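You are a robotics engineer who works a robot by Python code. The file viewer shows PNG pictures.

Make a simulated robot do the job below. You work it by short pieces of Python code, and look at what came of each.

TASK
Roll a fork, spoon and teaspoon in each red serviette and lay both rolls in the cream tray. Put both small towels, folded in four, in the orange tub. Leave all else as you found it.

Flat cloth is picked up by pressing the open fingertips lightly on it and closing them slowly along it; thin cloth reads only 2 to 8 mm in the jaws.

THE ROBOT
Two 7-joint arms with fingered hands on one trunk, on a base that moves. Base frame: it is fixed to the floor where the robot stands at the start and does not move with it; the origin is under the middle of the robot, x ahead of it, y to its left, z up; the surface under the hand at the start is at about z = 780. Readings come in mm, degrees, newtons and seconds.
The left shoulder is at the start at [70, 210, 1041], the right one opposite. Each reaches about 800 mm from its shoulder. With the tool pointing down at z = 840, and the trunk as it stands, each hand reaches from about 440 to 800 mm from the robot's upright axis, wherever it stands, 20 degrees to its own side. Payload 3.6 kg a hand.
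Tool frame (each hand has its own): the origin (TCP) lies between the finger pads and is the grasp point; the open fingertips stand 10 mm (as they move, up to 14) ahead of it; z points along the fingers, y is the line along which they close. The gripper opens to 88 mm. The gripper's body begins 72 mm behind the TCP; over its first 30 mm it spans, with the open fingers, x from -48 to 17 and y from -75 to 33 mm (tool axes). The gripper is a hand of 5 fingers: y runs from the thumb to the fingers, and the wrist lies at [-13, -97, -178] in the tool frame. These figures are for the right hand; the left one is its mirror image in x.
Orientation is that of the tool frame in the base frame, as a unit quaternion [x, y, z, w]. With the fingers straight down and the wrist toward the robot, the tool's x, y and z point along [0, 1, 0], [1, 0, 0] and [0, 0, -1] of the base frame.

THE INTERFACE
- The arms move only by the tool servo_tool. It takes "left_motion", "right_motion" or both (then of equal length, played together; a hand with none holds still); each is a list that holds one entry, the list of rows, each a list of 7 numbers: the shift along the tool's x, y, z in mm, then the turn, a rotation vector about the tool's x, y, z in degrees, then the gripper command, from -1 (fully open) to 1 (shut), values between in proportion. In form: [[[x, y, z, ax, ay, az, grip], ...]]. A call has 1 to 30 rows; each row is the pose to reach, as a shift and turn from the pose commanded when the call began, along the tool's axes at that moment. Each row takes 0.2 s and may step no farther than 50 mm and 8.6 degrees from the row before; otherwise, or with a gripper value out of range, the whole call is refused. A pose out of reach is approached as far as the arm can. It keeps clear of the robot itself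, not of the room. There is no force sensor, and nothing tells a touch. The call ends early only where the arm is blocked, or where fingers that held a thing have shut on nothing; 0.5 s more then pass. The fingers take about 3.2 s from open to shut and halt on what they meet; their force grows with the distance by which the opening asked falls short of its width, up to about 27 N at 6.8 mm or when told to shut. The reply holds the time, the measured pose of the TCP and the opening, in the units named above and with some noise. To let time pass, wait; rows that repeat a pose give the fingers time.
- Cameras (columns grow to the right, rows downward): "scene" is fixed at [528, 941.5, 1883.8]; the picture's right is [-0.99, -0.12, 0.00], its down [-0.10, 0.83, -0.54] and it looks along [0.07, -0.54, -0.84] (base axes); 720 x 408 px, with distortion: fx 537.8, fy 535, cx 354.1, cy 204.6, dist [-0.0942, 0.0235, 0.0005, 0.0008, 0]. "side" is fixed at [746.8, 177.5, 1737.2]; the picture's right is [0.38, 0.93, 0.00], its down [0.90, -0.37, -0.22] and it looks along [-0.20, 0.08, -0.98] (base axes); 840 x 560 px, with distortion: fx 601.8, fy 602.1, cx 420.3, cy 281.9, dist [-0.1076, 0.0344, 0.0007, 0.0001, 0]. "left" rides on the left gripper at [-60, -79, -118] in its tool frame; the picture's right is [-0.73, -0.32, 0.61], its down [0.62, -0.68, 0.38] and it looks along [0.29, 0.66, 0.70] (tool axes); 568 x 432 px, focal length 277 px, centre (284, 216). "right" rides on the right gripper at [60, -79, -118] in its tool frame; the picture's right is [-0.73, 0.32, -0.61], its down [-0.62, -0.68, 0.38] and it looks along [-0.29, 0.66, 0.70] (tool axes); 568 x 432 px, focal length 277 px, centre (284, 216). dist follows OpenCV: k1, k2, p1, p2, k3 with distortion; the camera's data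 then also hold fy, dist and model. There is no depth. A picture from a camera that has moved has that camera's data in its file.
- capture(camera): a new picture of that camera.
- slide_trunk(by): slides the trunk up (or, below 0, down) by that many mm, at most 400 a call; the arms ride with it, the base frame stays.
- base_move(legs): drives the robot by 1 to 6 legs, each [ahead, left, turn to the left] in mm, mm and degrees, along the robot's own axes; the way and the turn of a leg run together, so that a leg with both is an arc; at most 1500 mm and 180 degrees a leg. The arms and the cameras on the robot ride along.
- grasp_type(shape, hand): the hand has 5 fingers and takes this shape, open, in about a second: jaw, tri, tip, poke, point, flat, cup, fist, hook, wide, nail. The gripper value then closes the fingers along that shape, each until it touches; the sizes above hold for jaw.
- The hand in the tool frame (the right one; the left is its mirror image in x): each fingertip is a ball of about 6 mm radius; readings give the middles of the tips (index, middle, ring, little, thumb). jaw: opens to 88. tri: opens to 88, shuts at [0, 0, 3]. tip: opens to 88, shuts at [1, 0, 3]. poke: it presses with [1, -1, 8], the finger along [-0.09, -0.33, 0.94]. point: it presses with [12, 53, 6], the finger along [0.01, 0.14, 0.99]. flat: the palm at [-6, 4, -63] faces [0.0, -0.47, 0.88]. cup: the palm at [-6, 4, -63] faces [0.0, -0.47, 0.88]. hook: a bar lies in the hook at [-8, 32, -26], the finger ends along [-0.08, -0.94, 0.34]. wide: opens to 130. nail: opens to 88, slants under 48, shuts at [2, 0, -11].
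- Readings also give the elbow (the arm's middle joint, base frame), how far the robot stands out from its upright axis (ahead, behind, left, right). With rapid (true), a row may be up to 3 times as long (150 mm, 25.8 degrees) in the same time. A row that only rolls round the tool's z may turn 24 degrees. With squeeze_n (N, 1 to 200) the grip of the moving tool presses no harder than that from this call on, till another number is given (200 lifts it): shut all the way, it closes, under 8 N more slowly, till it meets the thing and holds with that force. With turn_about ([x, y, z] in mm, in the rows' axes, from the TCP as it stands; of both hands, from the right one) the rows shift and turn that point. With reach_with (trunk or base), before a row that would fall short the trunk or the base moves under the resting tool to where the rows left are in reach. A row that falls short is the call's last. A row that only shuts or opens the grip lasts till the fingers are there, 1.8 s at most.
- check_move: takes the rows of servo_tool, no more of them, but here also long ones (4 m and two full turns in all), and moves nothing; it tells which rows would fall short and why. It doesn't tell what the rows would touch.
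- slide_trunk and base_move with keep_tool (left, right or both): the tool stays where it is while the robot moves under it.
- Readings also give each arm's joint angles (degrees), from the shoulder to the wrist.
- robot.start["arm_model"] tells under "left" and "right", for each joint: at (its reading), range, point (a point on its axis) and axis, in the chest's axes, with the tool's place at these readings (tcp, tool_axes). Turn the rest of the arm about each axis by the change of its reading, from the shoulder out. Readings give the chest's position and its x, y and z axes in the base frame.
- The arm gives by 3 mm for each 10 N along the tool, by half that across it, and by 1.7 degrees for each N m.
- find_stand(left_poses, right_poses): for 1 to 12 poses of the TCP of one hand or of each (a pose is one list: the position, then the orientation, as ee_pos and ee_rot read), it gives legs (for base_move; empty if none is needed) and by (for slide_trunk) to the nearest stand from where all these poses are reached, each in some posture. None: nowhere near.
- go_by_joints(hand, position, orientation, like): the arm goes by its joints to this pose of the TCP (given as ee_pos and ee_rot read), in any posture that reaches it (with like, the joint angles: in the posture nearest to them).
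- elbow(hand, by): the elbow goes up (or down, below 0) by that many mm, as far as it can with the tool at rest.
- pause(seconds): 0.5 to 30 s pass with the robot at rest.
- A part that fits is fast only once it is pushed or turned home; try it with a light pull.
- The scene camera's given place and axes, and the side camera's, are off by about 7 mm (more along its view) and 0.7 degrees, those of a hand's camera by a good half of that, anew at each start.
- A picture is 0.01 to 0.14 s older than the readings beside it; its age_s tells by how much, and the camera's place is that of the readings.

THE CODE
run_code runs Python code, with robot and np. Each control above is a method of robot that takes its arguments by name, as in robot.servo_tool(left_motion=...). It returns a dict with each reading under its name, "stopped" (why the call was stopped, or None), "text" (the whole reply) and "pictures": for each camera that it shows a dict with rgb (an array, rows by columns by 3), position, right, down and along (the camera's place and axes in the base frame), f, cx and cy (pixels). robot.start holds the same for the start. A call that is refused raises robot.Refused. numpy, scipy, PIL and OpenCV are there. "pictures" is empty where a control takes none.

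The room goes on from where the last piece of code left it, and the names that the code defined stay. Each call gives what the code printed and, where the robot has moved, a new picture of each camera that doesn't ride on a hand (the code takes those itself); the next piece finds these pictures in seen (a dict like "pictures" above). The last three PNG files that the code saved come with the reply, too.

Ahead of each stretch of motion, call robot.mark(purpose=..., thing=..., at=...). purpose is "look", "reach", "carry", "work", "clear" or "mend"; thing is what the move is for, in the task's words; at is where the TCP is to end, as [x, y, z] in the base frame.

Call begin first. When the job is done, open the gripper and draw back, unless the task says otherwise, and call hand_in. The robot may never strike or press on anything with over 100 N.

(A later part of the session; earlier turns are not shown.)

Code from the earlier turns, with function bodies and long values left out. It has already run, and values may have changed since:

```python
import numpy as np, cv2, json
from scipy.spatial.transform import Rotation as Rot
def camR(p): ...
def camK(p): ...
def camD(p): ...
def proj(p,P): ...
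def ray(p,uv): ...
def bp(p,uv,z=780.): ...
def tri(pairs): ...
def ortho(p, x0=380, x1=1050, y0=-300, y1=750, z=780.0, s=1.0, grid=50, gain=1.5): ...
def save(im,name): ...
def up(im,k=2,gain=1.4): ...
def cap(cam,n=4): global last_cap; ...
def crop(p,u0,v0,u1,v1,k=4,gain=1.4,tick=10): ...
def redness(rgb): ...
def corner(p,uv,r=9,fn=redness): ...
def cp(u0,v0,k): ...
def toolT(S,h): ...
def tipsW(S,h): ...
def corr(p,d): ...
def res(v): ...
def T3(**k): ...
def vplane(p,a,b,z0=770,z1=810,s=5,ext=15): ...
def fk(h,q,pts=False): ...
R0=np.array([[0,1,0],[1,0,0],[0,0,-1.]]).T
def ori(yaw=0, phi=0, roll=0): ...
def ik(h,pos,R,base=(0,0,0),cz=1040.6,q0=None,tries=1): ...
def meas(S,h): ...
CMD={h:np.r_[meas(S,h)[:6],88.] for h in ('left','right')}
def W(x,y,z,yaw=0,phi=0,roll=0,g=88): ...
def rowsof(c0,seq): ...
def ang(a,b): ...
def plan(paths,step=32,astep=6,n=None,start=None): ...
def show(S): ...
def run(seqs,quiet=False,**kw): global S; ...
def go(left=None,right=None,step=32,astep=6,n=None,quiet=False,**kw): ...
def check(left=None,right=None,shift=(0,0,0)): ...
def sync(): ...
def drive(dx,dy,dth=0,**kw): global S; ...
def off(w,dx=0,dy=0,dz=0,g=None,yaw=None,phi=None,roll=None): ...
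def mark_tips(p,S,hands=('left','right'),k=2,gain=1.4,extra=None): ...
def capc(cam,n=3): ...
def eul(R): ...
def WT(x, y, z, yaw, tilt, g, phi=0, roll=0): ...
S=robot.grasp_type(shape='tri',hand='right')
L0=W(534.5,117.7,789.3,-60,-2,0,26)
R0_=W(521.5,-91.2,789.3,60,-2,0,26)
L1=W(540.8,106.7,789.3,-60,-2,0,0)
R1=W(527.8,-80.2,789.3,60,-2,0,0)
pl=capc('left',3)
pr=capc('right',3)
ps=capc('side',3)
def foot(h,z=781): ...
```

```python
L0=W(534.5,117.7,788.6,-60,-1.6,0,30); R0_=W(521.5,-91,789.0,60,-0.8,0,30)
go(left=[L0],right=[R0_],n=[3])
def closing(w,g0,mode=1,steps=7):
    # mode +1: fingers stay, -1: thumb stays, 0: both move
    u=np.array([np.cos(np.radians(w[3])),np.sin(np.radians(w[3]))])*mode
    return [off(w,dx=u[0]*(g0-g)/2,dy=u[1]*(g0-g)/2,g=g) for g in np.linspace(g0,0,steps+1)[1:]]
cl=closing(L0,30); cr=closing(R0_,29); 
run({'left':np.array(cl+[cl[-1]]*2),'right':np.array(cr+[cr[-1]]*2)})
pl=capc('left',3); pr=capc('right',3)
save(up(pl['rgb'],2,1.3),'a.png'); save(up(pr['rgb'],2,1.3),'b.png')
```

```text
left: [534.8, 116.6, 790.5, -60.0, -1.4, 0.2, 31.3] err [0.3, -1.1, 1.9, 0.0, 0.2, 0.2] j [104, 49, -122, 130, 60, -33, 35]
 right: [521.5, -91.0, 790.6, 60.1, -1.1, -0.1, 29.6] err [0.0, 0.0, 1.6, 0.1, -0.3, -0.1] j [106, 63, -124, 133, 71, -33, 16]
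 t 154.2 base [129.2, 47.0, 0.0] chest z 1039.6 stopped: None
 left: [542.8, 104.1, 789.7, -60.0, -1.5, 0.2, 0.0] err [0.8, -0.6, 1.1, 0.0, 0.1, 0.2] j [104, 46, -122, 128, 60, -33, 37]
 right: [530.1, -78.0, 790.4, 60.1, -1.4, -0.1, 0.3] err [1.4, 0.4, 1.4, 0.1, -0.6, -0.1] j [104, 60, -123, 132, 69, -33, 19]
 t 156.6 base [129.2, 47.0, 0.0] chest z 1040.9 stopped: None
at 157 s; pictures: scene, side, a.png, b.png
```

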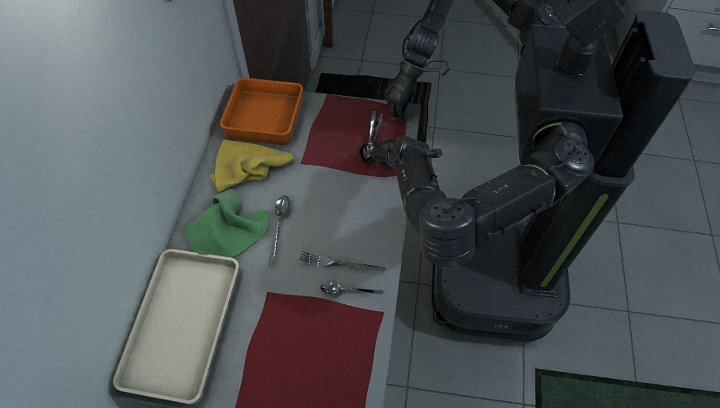

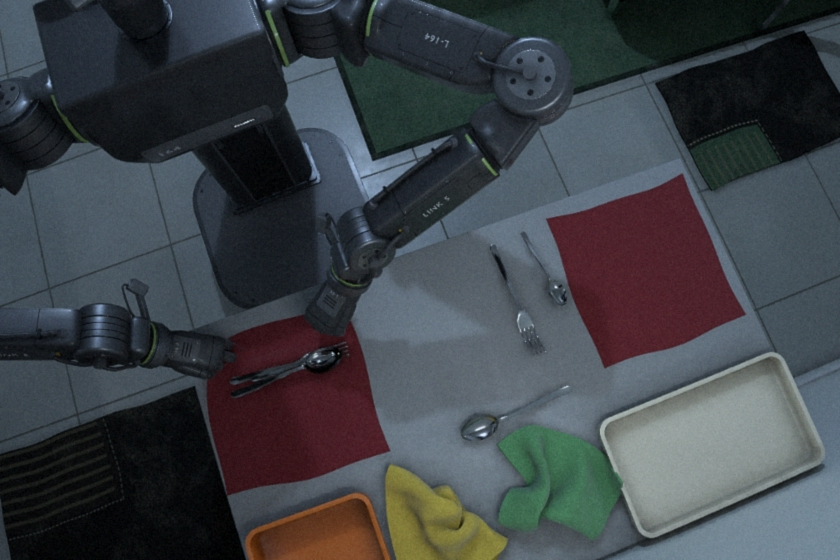

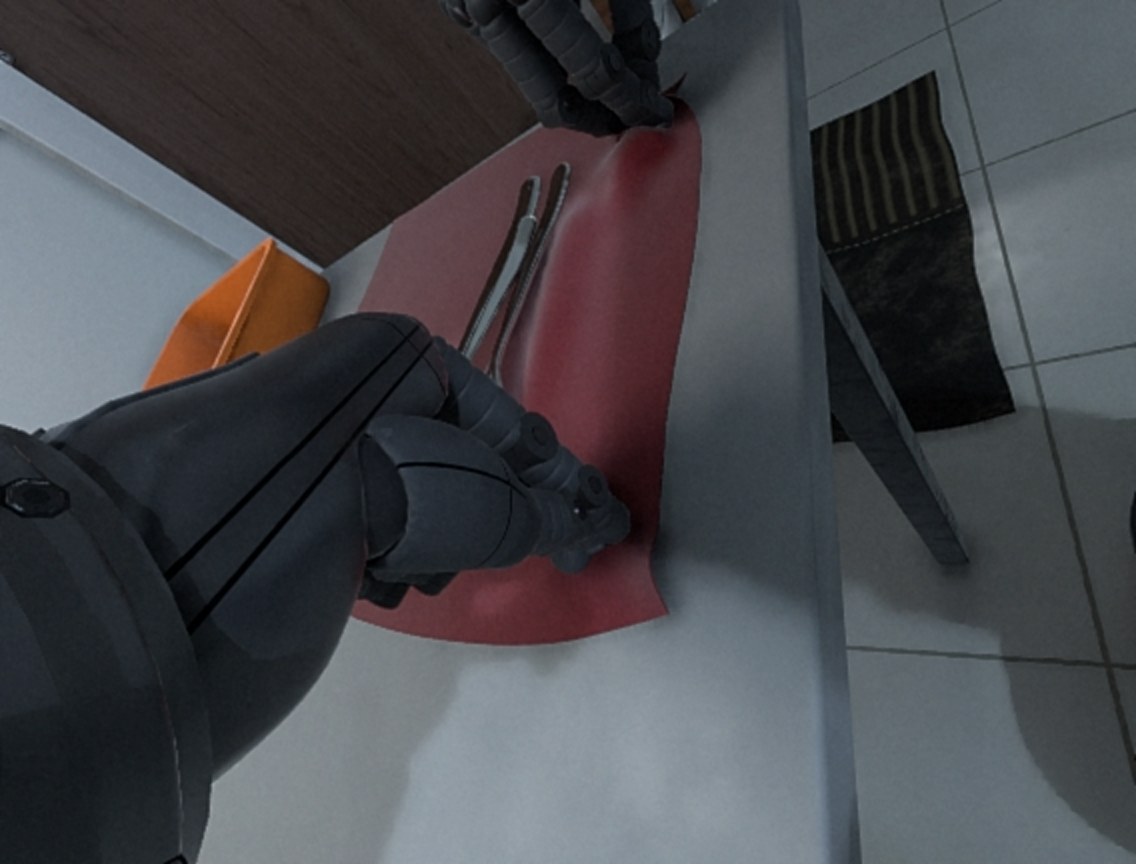

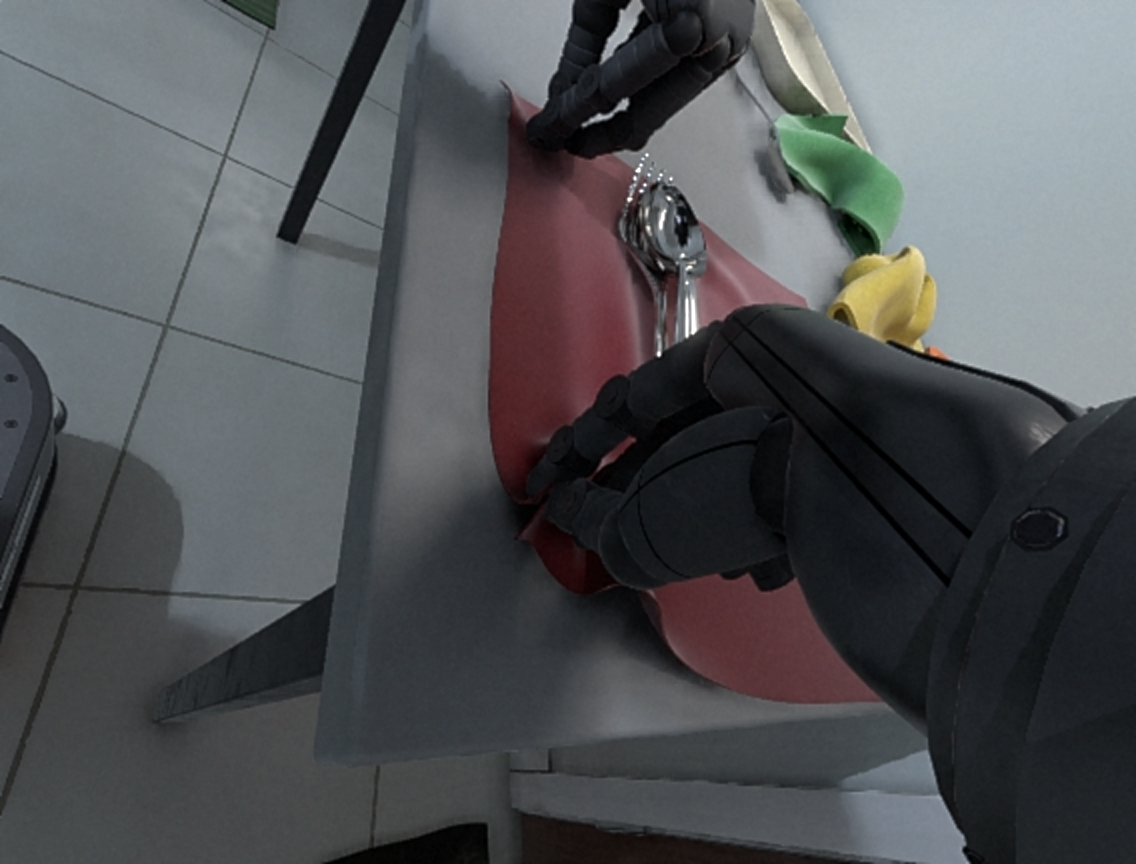

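```python
ps=capc('side',4); pc=capc('scene',4)
save(ortho(ps,470,830,-170,180,781,3,20),'a.png')
save(np.hstack([crop(pl,240,200,380,340,5,1.6),crop(pl,270,10,380,150,5,1.6)]),'b.png')
save(np.hstack([crop(pr,220,190,360,330,5,1.6),crop(pr,230,10,340,150,5,1.6)]),'c.png')
print(np.round(tipsW(S,'left')[[0,1,4]],1),np.round(tipsW(S,'right')[[0,1,4]],1))
print(S['text'])
```

```text
[[535.7 101.4 786.8]
 [549.1 108.9 786.2]
 [543.5 102.6 788. ]] [[526.2 -67.  787.7]
 [538.2 -78.8 789.5]
 [528.4 -74.  792.2]]
time_s: 156.6
left_ee_pos: [542.8, 104.1, 789.7]
left_ee_rot: [0.966, 0.259, 0.005, 0.012]
left_grip_width: 0.0
left_shape: tri
left_fingertips: [[-7.5, -1.3, 2.8], [7.9, -1.1, 3.5], [20.8, -5.6, -49.2], [29.6, -7.5, -54.0], [-0.1, 1.6, 1.7]]
left_joint angles: [104.0, 46.0, -121.8, 128.0, 59.9, -32.8, 37.1]
left_elbow: [429.0, 457.0, 1082.0]
right_ee_pos: [530.1, -78.0, 790.4]
right_ee_rot: [0.258, 0.966, 0.012, 0.004]
right_grip_width: 0.3
right_shape: tri
right_fingertips: [[8.9, 7.5, 2.9], [-7.4, 3.3, 1.0], [-20.6, -3.6, -54.7], [-30.7, -4.2, -58.9], [3.5, 2.7, -1.7]]
right_joint angles: [104.3, 59.9, -122.6, 131.5, 69.2, -32.8, 18.9]
right_elbow: [372.0, -420.0, 1069.0]
left joints allow a turn about the tool's z of: [10.0, -160.0]
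right joints allow a turn about the tool's z of: [150.0, -10.0]
trunk travel left (down, up): [-577.0, 363.0]
robot x, y, heading: [129.2, 47.0, 0.0]
stands out: [470.0, 270.0, 490.0, 530.0]
chest position: [131.4, 44.0, 1040.9]
chest axes: [[1.0, -0.0033, -0.0016], [0.0033, 1.0, 0.0001], [0.0016, -0.0001, 1.0]]
at 157 s; pictures: a.png, b.png, c.png
```

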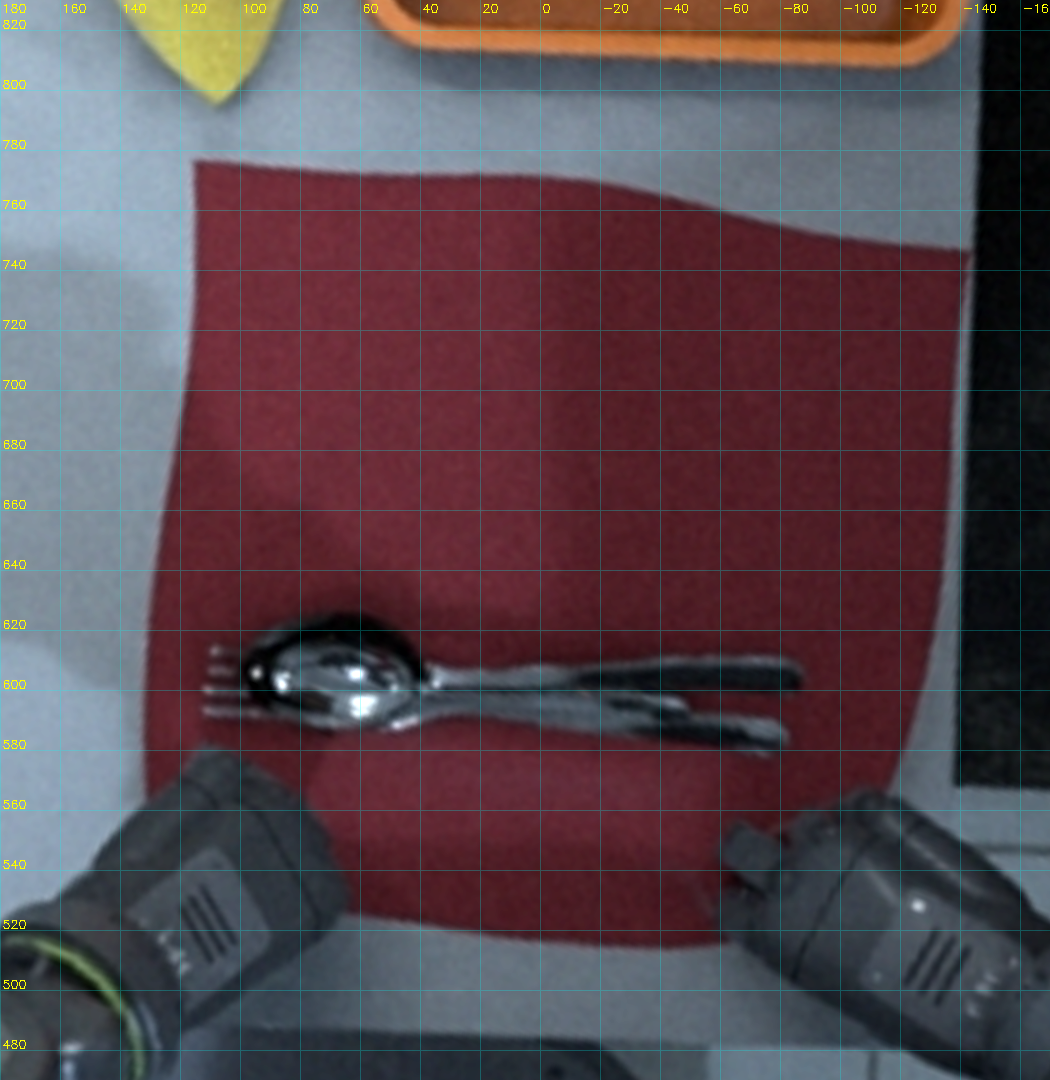

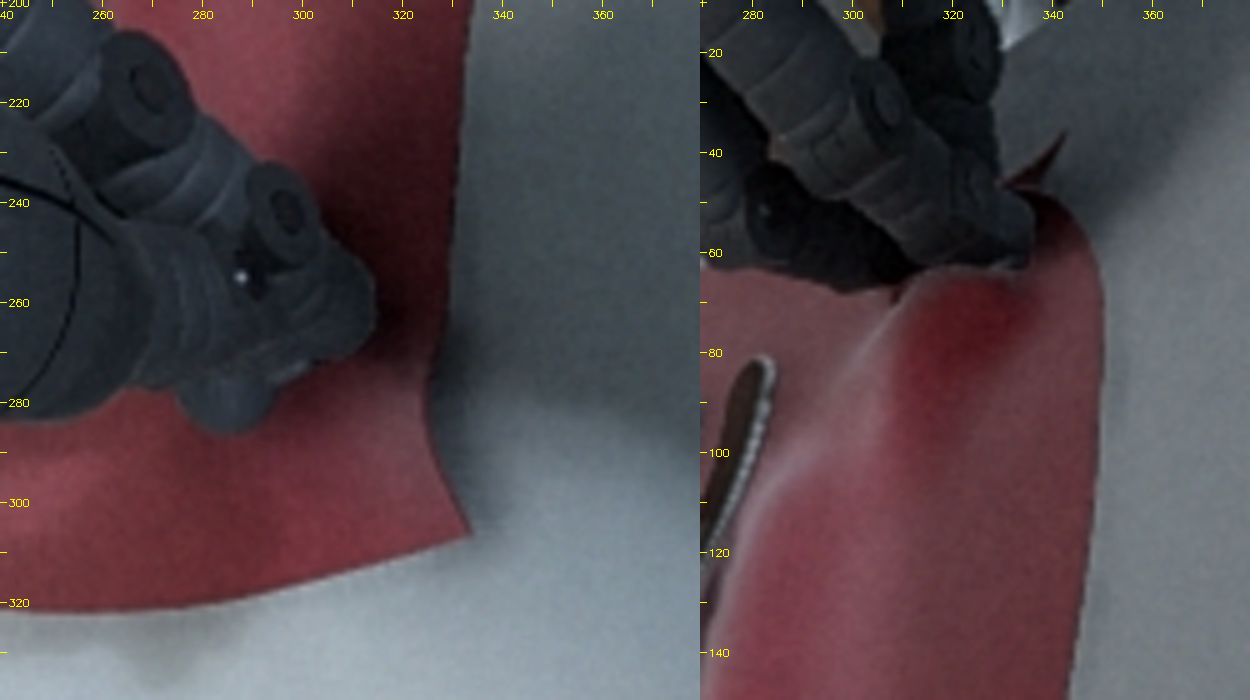

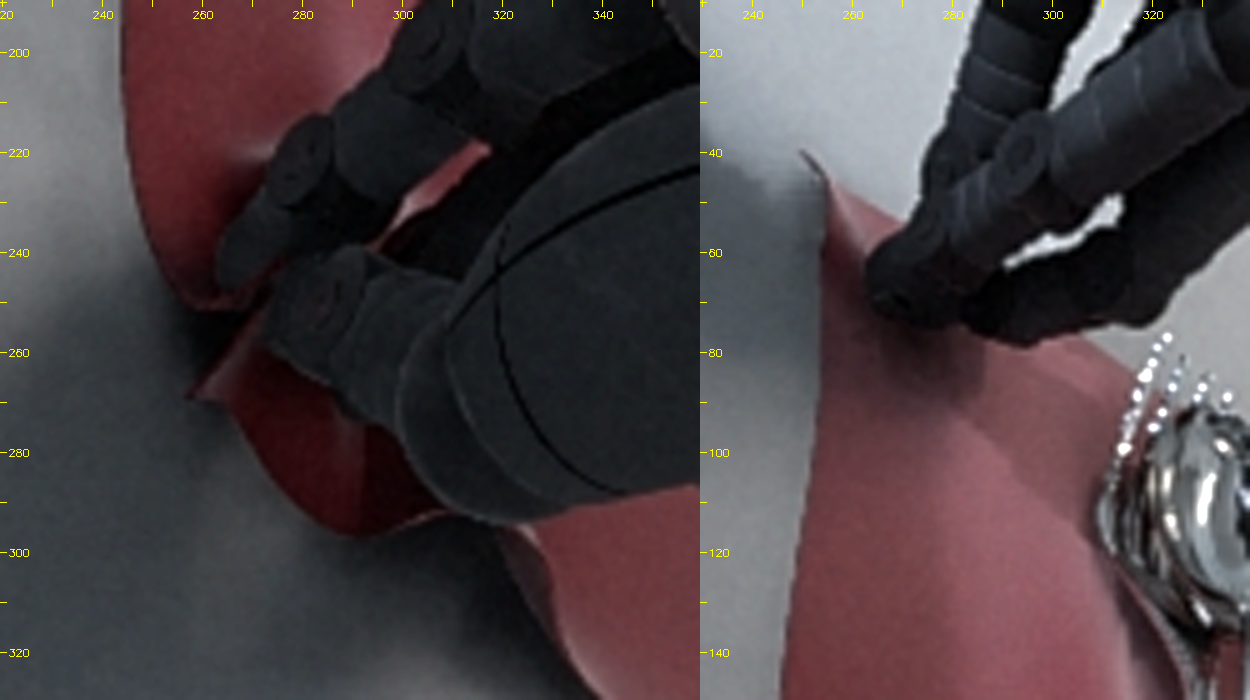

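```python
print(tri([(pl,(333.5,307)),(pr,(250,40))]), bp(pl,(333.5,307),782))
for uv in ((325,275),(330,240),(333,200),(310,314),(280,321),(250,322)): print(uv,np.round(bp(pl,uv,783),1))
print('right corner',tri([(pl,(343,36)),(pr,(257,269))]))
save(ortho(pl,480,620,20,170,782,6,10,1.8),'a.png')
save(crop(pc,330,90,430,190,9,1.8),'b.png')
```

```text
(array([519.5921099 , 123.51288375, 783.71408922]), [np.float64(0.36608864664182034), np.float64(0.36608864664192764)]) [[520.13802171 123.27004712 782.        ]]
(325, 275) [[525.  107.2 783. ]]
(330, 240) [[522.7  87.8 783. ]]
(333, 200) [[521.5  62.8 783. ]]
(310, 314) [[533.1 126.8 783. ]]
(280, 321) [[552.5 130.7 783. ]]
(250, 322) [[575.5 131.8 783. ]]
right corner (array([514.75898733, -84.13297408, 786.20072736]), [np.float64(0.1078622576623132), np.float64(0.10786225766211573)])
at 157 s; pictures: a.png, b.png
```

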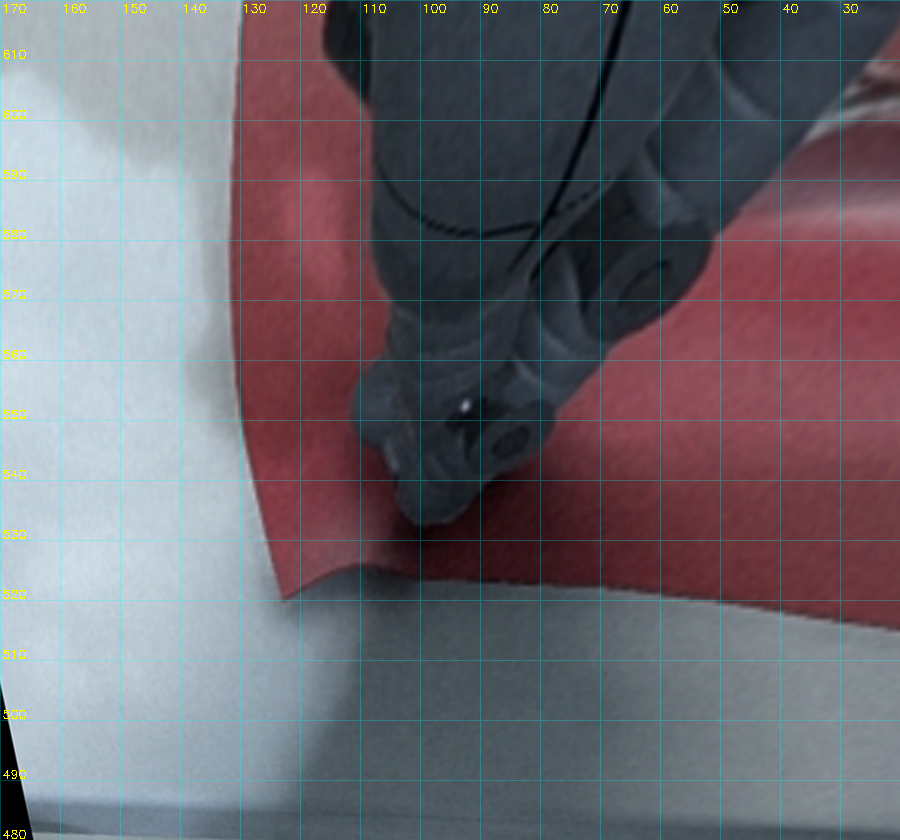

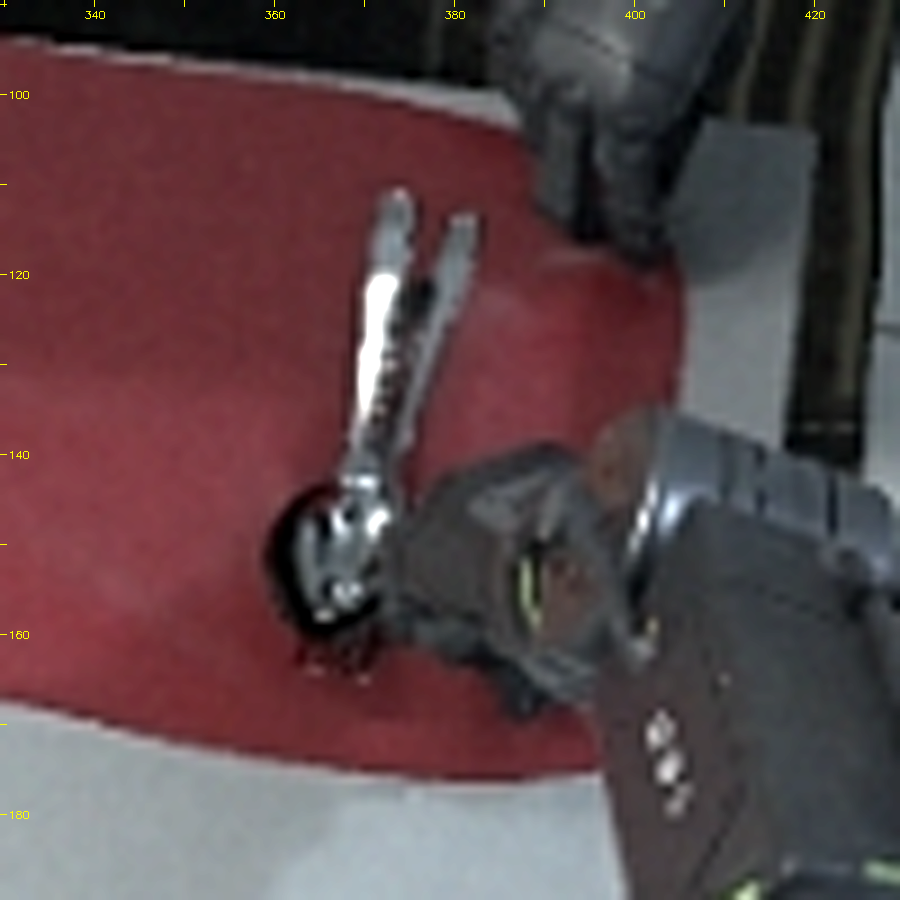

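```python
robot.mark(purpose='mend',thing='red serviette',at=[537,104,797])
w=CMD['left'].copy()
go(left=[off(w,dz=6,g=10),W(537,106,798,-70,-1,0,44)],n=[2,6],squeeze_n=12)
pl=capc('left',3); pr=capc('right',3)
print(np.round(tipsW(S,'left')[[0,1,4]],1),S['left_fingertips'])
save(mark_tips(pl,S,('left',),2,1.4,foot('left')),'a.png'); save(mark_tips(pr,S,('left',),2,1.4,foot('left')),'b.png')
save(ortho(pl,480,620,20,170,782,6,10,1.8),'c.png')
```

```text
left: [538.2, 105.4, 797.9, -70.0, -1.1, 0.3, 42.2] err [1.2, -0.6, -0.1, 0.0, -0.1, 0.3] j [109, 45, -126, 126, 77, -27, 15]
 right: [530.1, -78.0, 790.4, 60.1, -1.4, -0.1, 0.2] err [1.4, 0.4, 1.4, 0.1, -0.6, -0.1] j [104, 60, -123, 132, 69, -33, 19]
 t 158.9 base [129.2, 47.0, 0.0] chest z 1040.9 stopped: None
[[541.2  77.1 795.5]
 [554.2  81.3 795.3]
 [528.8 131.6 794.3]] [[-6.9, 27.6, 2.9], [6.8, 28.1, 3.2], [21.1, -5.4, -46.4], [30.9, -7.4, -51.7], [0.1, -27.9, 3.1]]
at 159 s; pictures: scene, side, a.png, b.png, c.png
```

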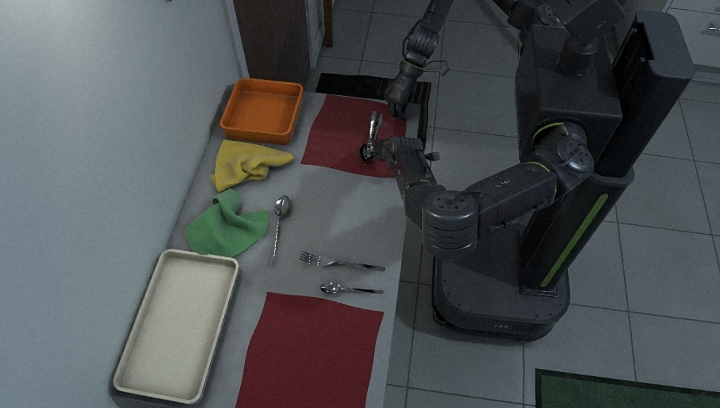

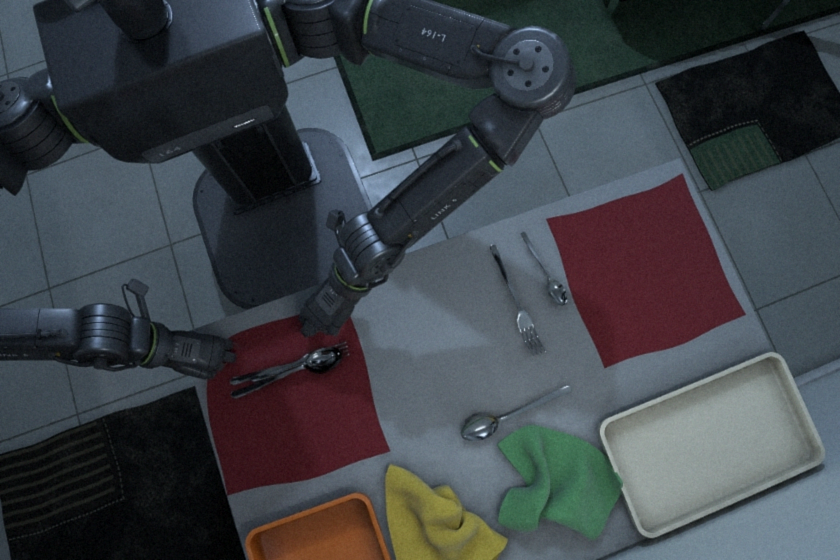

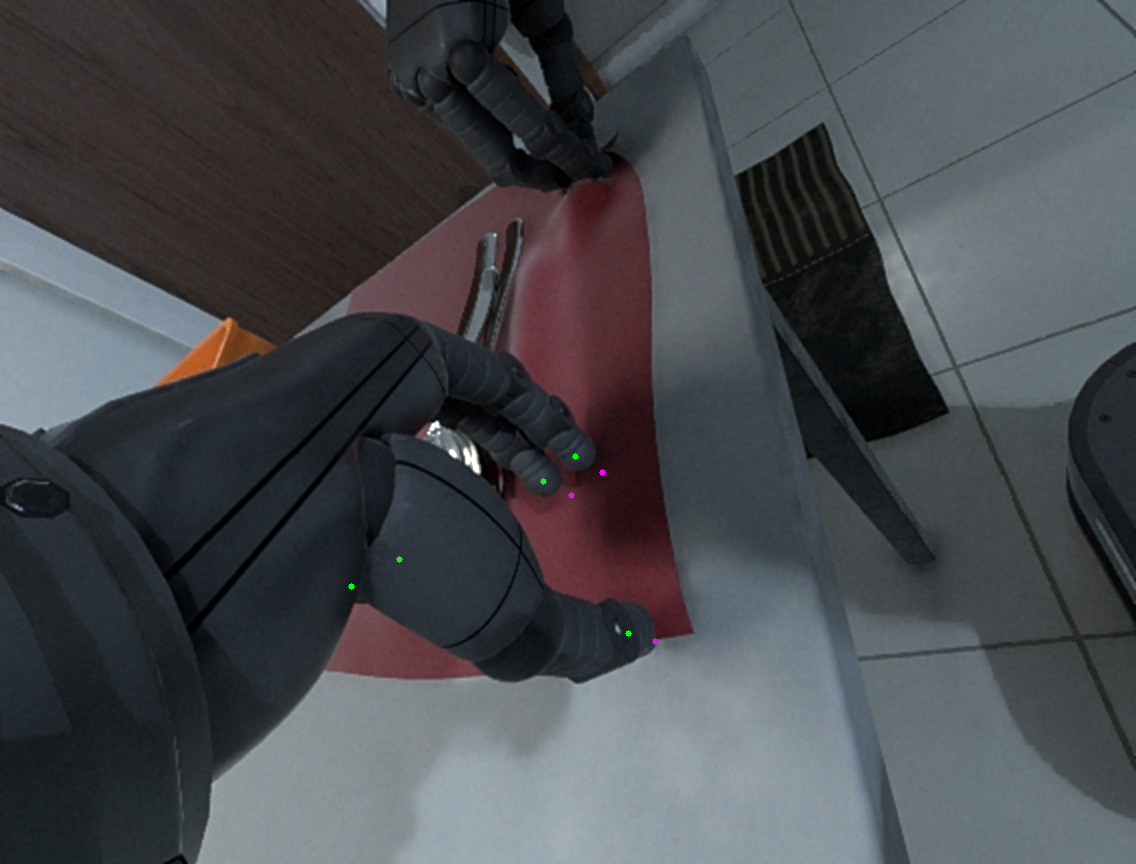

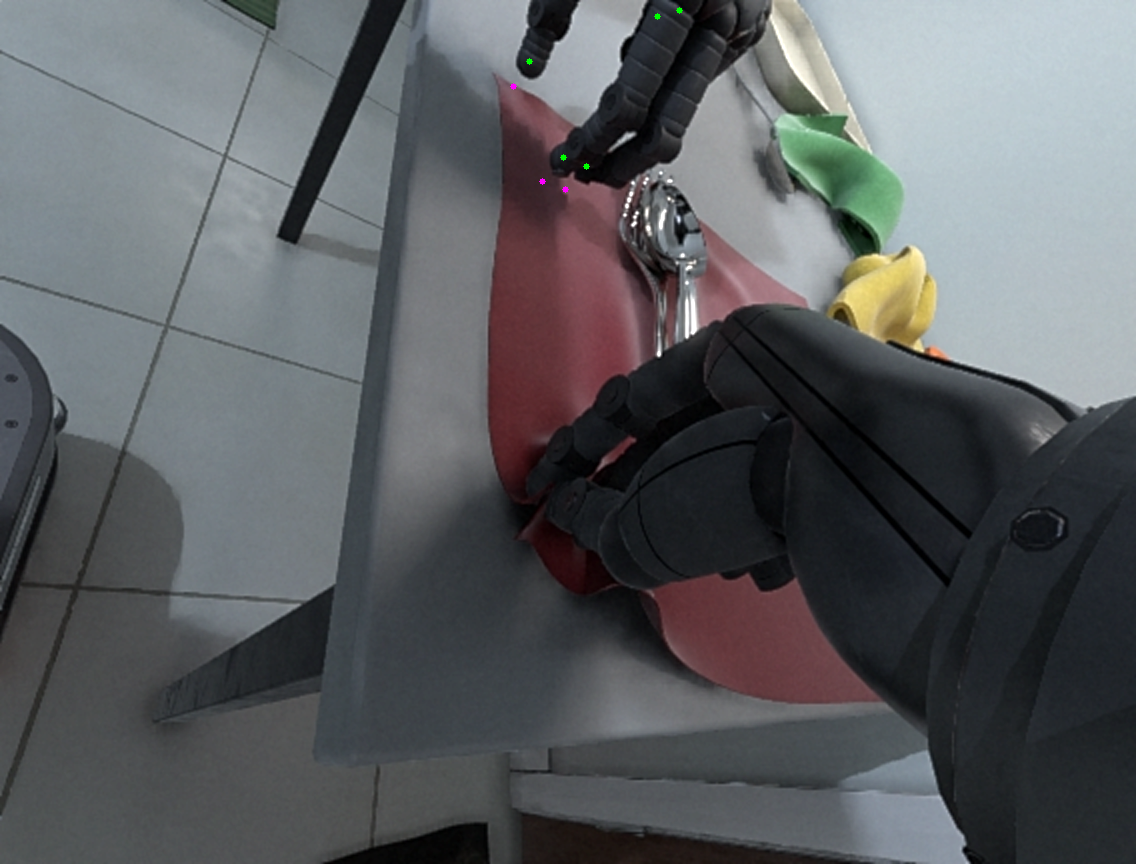

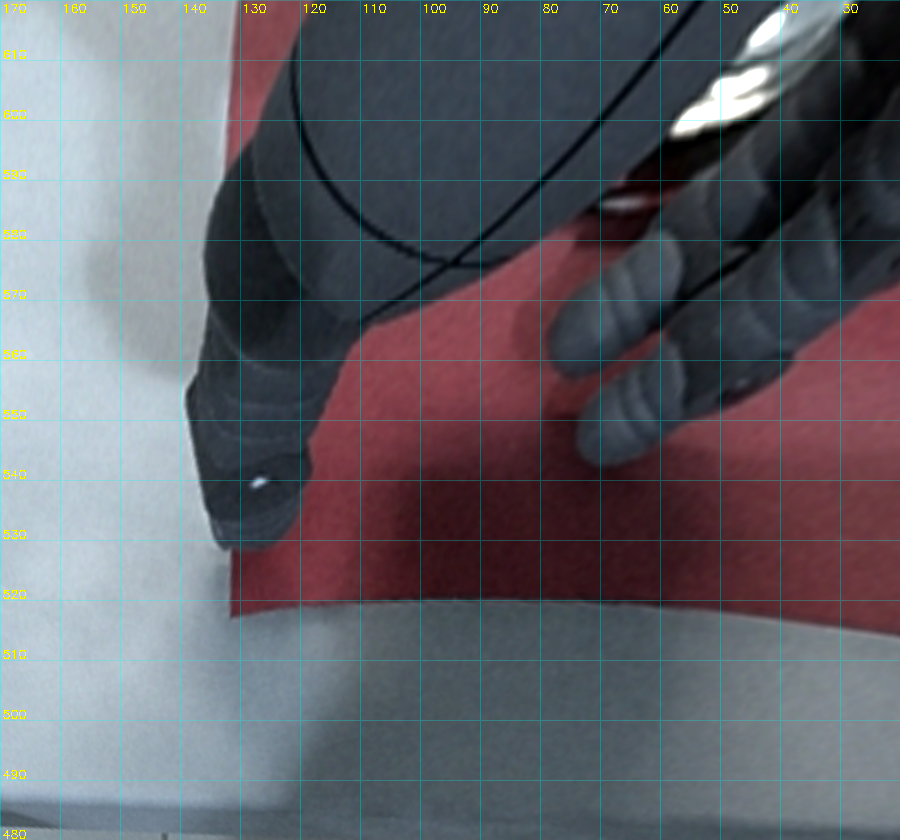

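```python
L0=W(533.3,102,787.0,-70,0,0,36)
go(left=[off(L0,dz=6),L0],n=[2,3])
print(np.round(tipsW(S,'left')[[0,1,4]],1),S['left_fingertips'])
cl=closing(L0,36,0.5,9)
for i,c in enumerate(cl): c[4]=-2*(i+1)/9
run({'left':np.array(cl+[cl[-1]]*2)})
print(np.round(tipsW(S,'left')[[0,1,4]],1),S['left_fingertips'])
pl=capc('left',3); pr=capc('right',3)
save(up(pl['rgb'],2,1.4),'a.png'); save(up(pr['rgb'],2,1.4),'b.png')
```

```text
left: [534.0, 101.1, 790.1, -70.0, -0.2, 0.4, 35.5] err [0.7, -0.9, 3.1, 0.0, -0.2, 0.4] j [108, 44, -125, 126, 74, -28, 19]
 right: [529.9, -78.1, 790.4, 60.1, -1.4, -0.1, 0.2] err [1.1, 0.3, 1.4, 0.1, -0.6, -0.1] j [104, 60, -123, 132, 69, -33, 19]
 t 160.1 base [129.2, 47.0, 0.0] chest z 1041.0 stopped: None
[[536.5  76.6 786.9]
 [548.5  80.6 786.6]
 [526.2 123.7 788.4]] [[-6.1, 23.9, 3.2], [6.6, 24.2, 3.6], [20.9, -5.4, -46.1], [29.5, -6.7, -51.8], [0.4, -23.9, 1.6]]
 left: [537.3, 93.1, 789.0, -70.0, -2.2, 0.3, 4.1] err [0.9, -0.4, 2.0, 0.0, -0.2, 0.3] j [106, 43, -124, 126, 72, -26, 20]
 right: [529.9, -78.1, 790.4, 60.1, -1.5, 0.1, 0.2] err [1.1, 0.3, 1.4, 0.1, -0.7, 0.1] j [104, 60, -123, 132, 69, -33, 19]
 t 162.6 base [129.2, 47.0, 0.0] chest z 1040.9 stopped: None
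[[533.1  84.7 787. ]
 [546.7  92.5 789.3]
 [536.6  91.8 790. ]] [[-6.8, 6.4, 2.2], [8.6, 3.8, -0.1], [21.0, -4.2, -54.8], [30.9, -5.3, -59.5], [-1.1, 1.0, -1.0]]
at 163 s; pictures: scene, side, a.png, b.png
```

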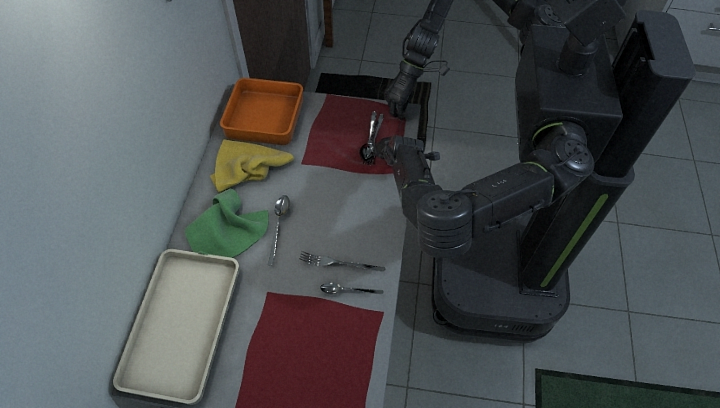

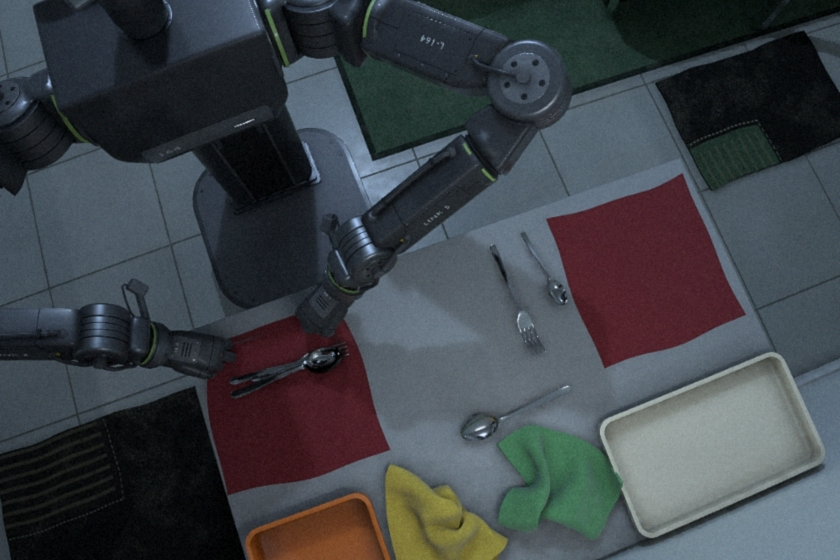

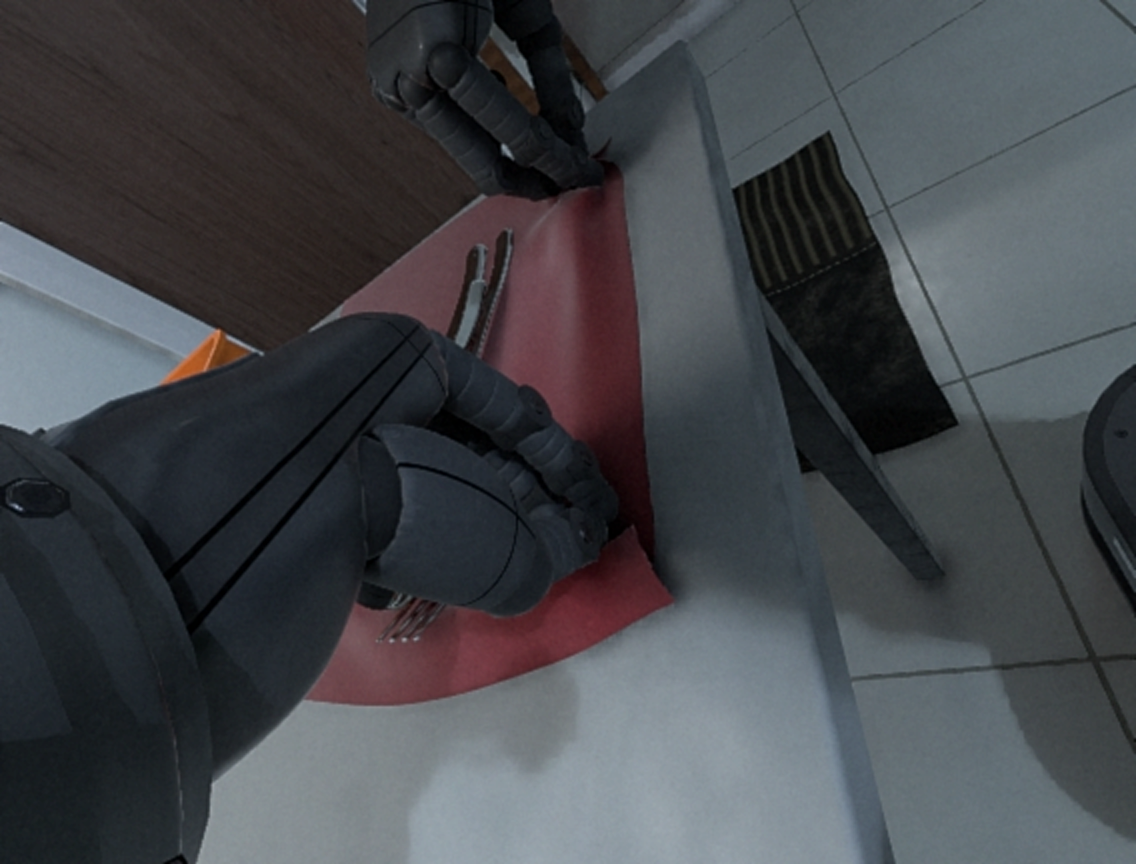

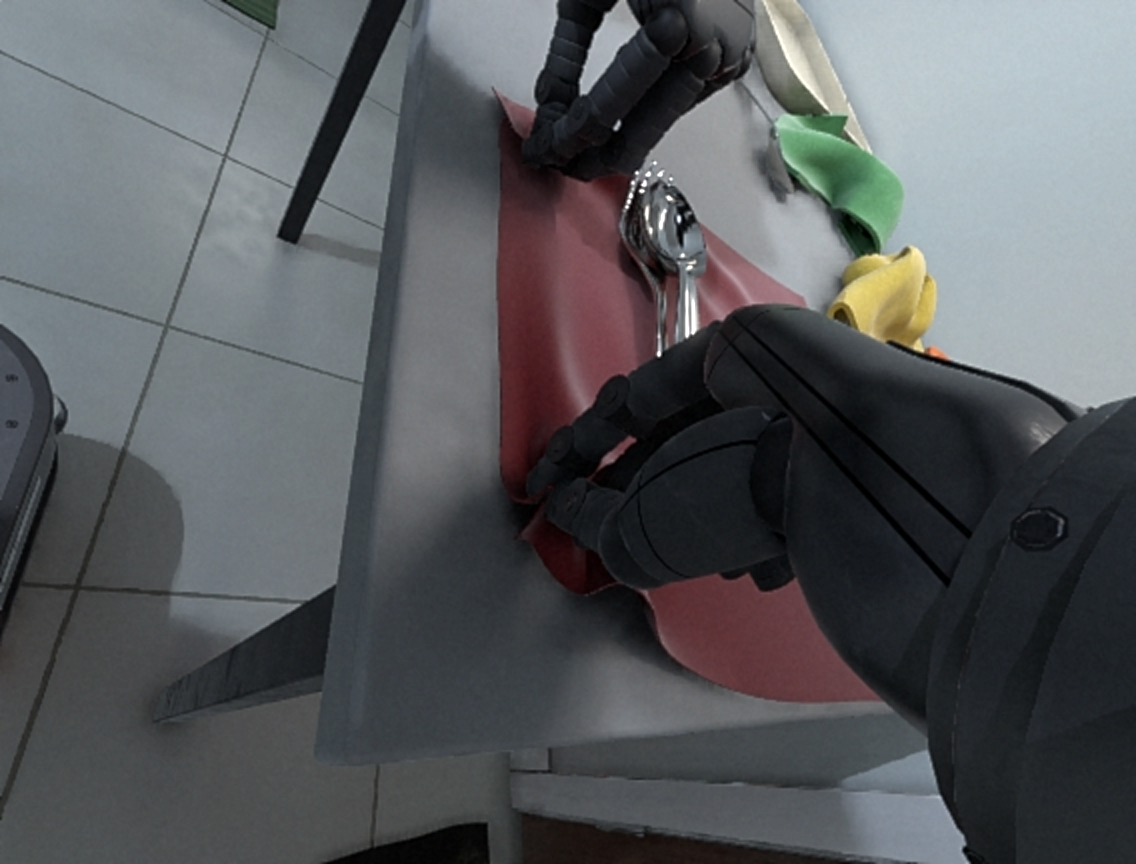

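```python
robot.mark(purpose='work',thing='red serviette',at=[615,93,818])
go(left=[WT(541,93,803,-70,5,0,-2),WT(556,93,822,-70,15,0,-2),WT(578,93,832,-70,26,0,-2)],
   right=[WT(533,-78,803,60,5,0,-1),WT(547,-78,820,60,15,0,-1),WT(570,-78,829,60,26,0,-1)],step=10,astep=5,squeeze_n=12)
print(S['left_fingertips'],S['right_fingertips'])
pl=capc('left',3); pr=capc('right',3); ps=capc('side',3)
save(up(pl['rgb'],2,1.4),'a.png'); save(up(pr['rgb'],2,1.4),'b.png'); save(ortho(ps,470,830,-170,180,781,3,20),'c.png')
```

```text
time_s: 164.3
left_ee_pos: [557.2, 92.3, 822.3]
left_ee_rot: [0.977, 0.173, -0.126, -0.008]
left_grip_width: 0.0
left_shape: tri
left_fingertips: [[-8.5, 5.0, 3.4], [6.8, 3.5, 3.2], [21.0, -6.5, -50.4], [30.8, -5.5, -55.2], [-1.0, -2.4, 2.1]]
left_joint angles: [103.3, 41.7, -114.4, 111.6, 114.0, -39.9, -9.8]
left_elbow: [444.0, 438.0, 1086.0]
right_ee_pos: [547.9, -78.5, 818.7]
right_ee_rot: [0.259, 0.958, -0.024, -0.124]
right_grip_width: 0.0
right_shape: tri
right_fingertips: [[7.5, 8.8, 3.3], [-8.4, 3.4, 2.1], [-20.6, -3.6, -54.7], [-30.7, -4.2, -58.9], [2.7, 2.2, 0.6]]
right_joint angles: [108.1, 54.0, -119.9, 118.5, 107.5, -41.2, -3.0]
right_elbow: [394.0, -400.0, 1090.0]
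left joints allow a turn about the tool's z of: [70.0, -160.0]
right joints allow a turn about the tool's z of: [150.0, -80.0]
trunk travel left (down, up): [-577.0, 363.0]
robot x, y, heading: [129.2, 47.0, 0.0]
stands out: [500.0, 270.0, 470.0, 520.0]
chest position: [132.6, 43.9, 1041.2]
chest axes: [[1.0, -0.0033, -0.0027], [0.0033, 1.0, 0.0003], [0.0027, -0.0003, 1.0]]
stopped in row 6 (left hand): the held thing left the tool; the commanded pose is now the measured one
Traceback (most recent call last):
  File "code81", line 2, in <module>
    go(left=[WT(541,93,803,-70,5,0,-2),WT(556,93,822,-70,15,0,-2),WT(578,93,832,-70,26,0,-2)],
    ~~^^^^^^^^^^^^^^^^^^^^^^^^^^^^^^^^^^^^^^^^^^^^^^^^^^^^^^^^^^^^^^^^^^^^^^^^^^^^^^^^^^^^^^^^
  File "code9", line 54, in go
    return run(plan(paths,step,astep,n),quiet,**kw)
  File "code9", line 49, in run
    raise Exception('stopped')
Exception: stopped
at 164 s; pictures: scene, side
```

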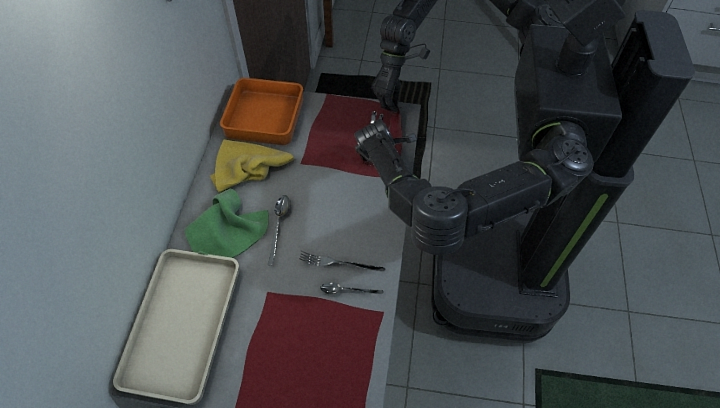

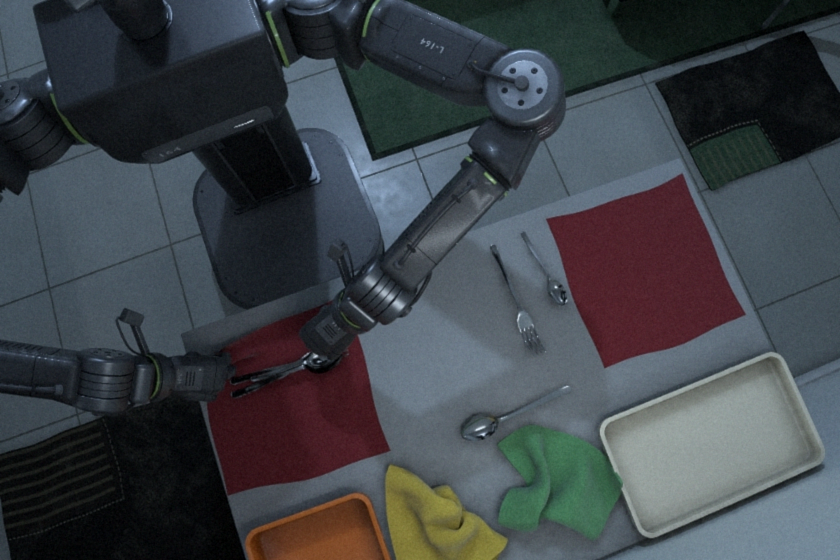

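```python
pl=capc('left',3); pr=capc('right',3); ps=capc('side',3)
save(up(pl['rgb'],2,1.4),'a.png'); save(up(pr['rgb'],2,1.4),'b.png'); save(ortho(ps,470,830,-170,180,781,3,20),'c.png')
```

```text
at 164 s; pictures: a.png, b.png, c.png
```

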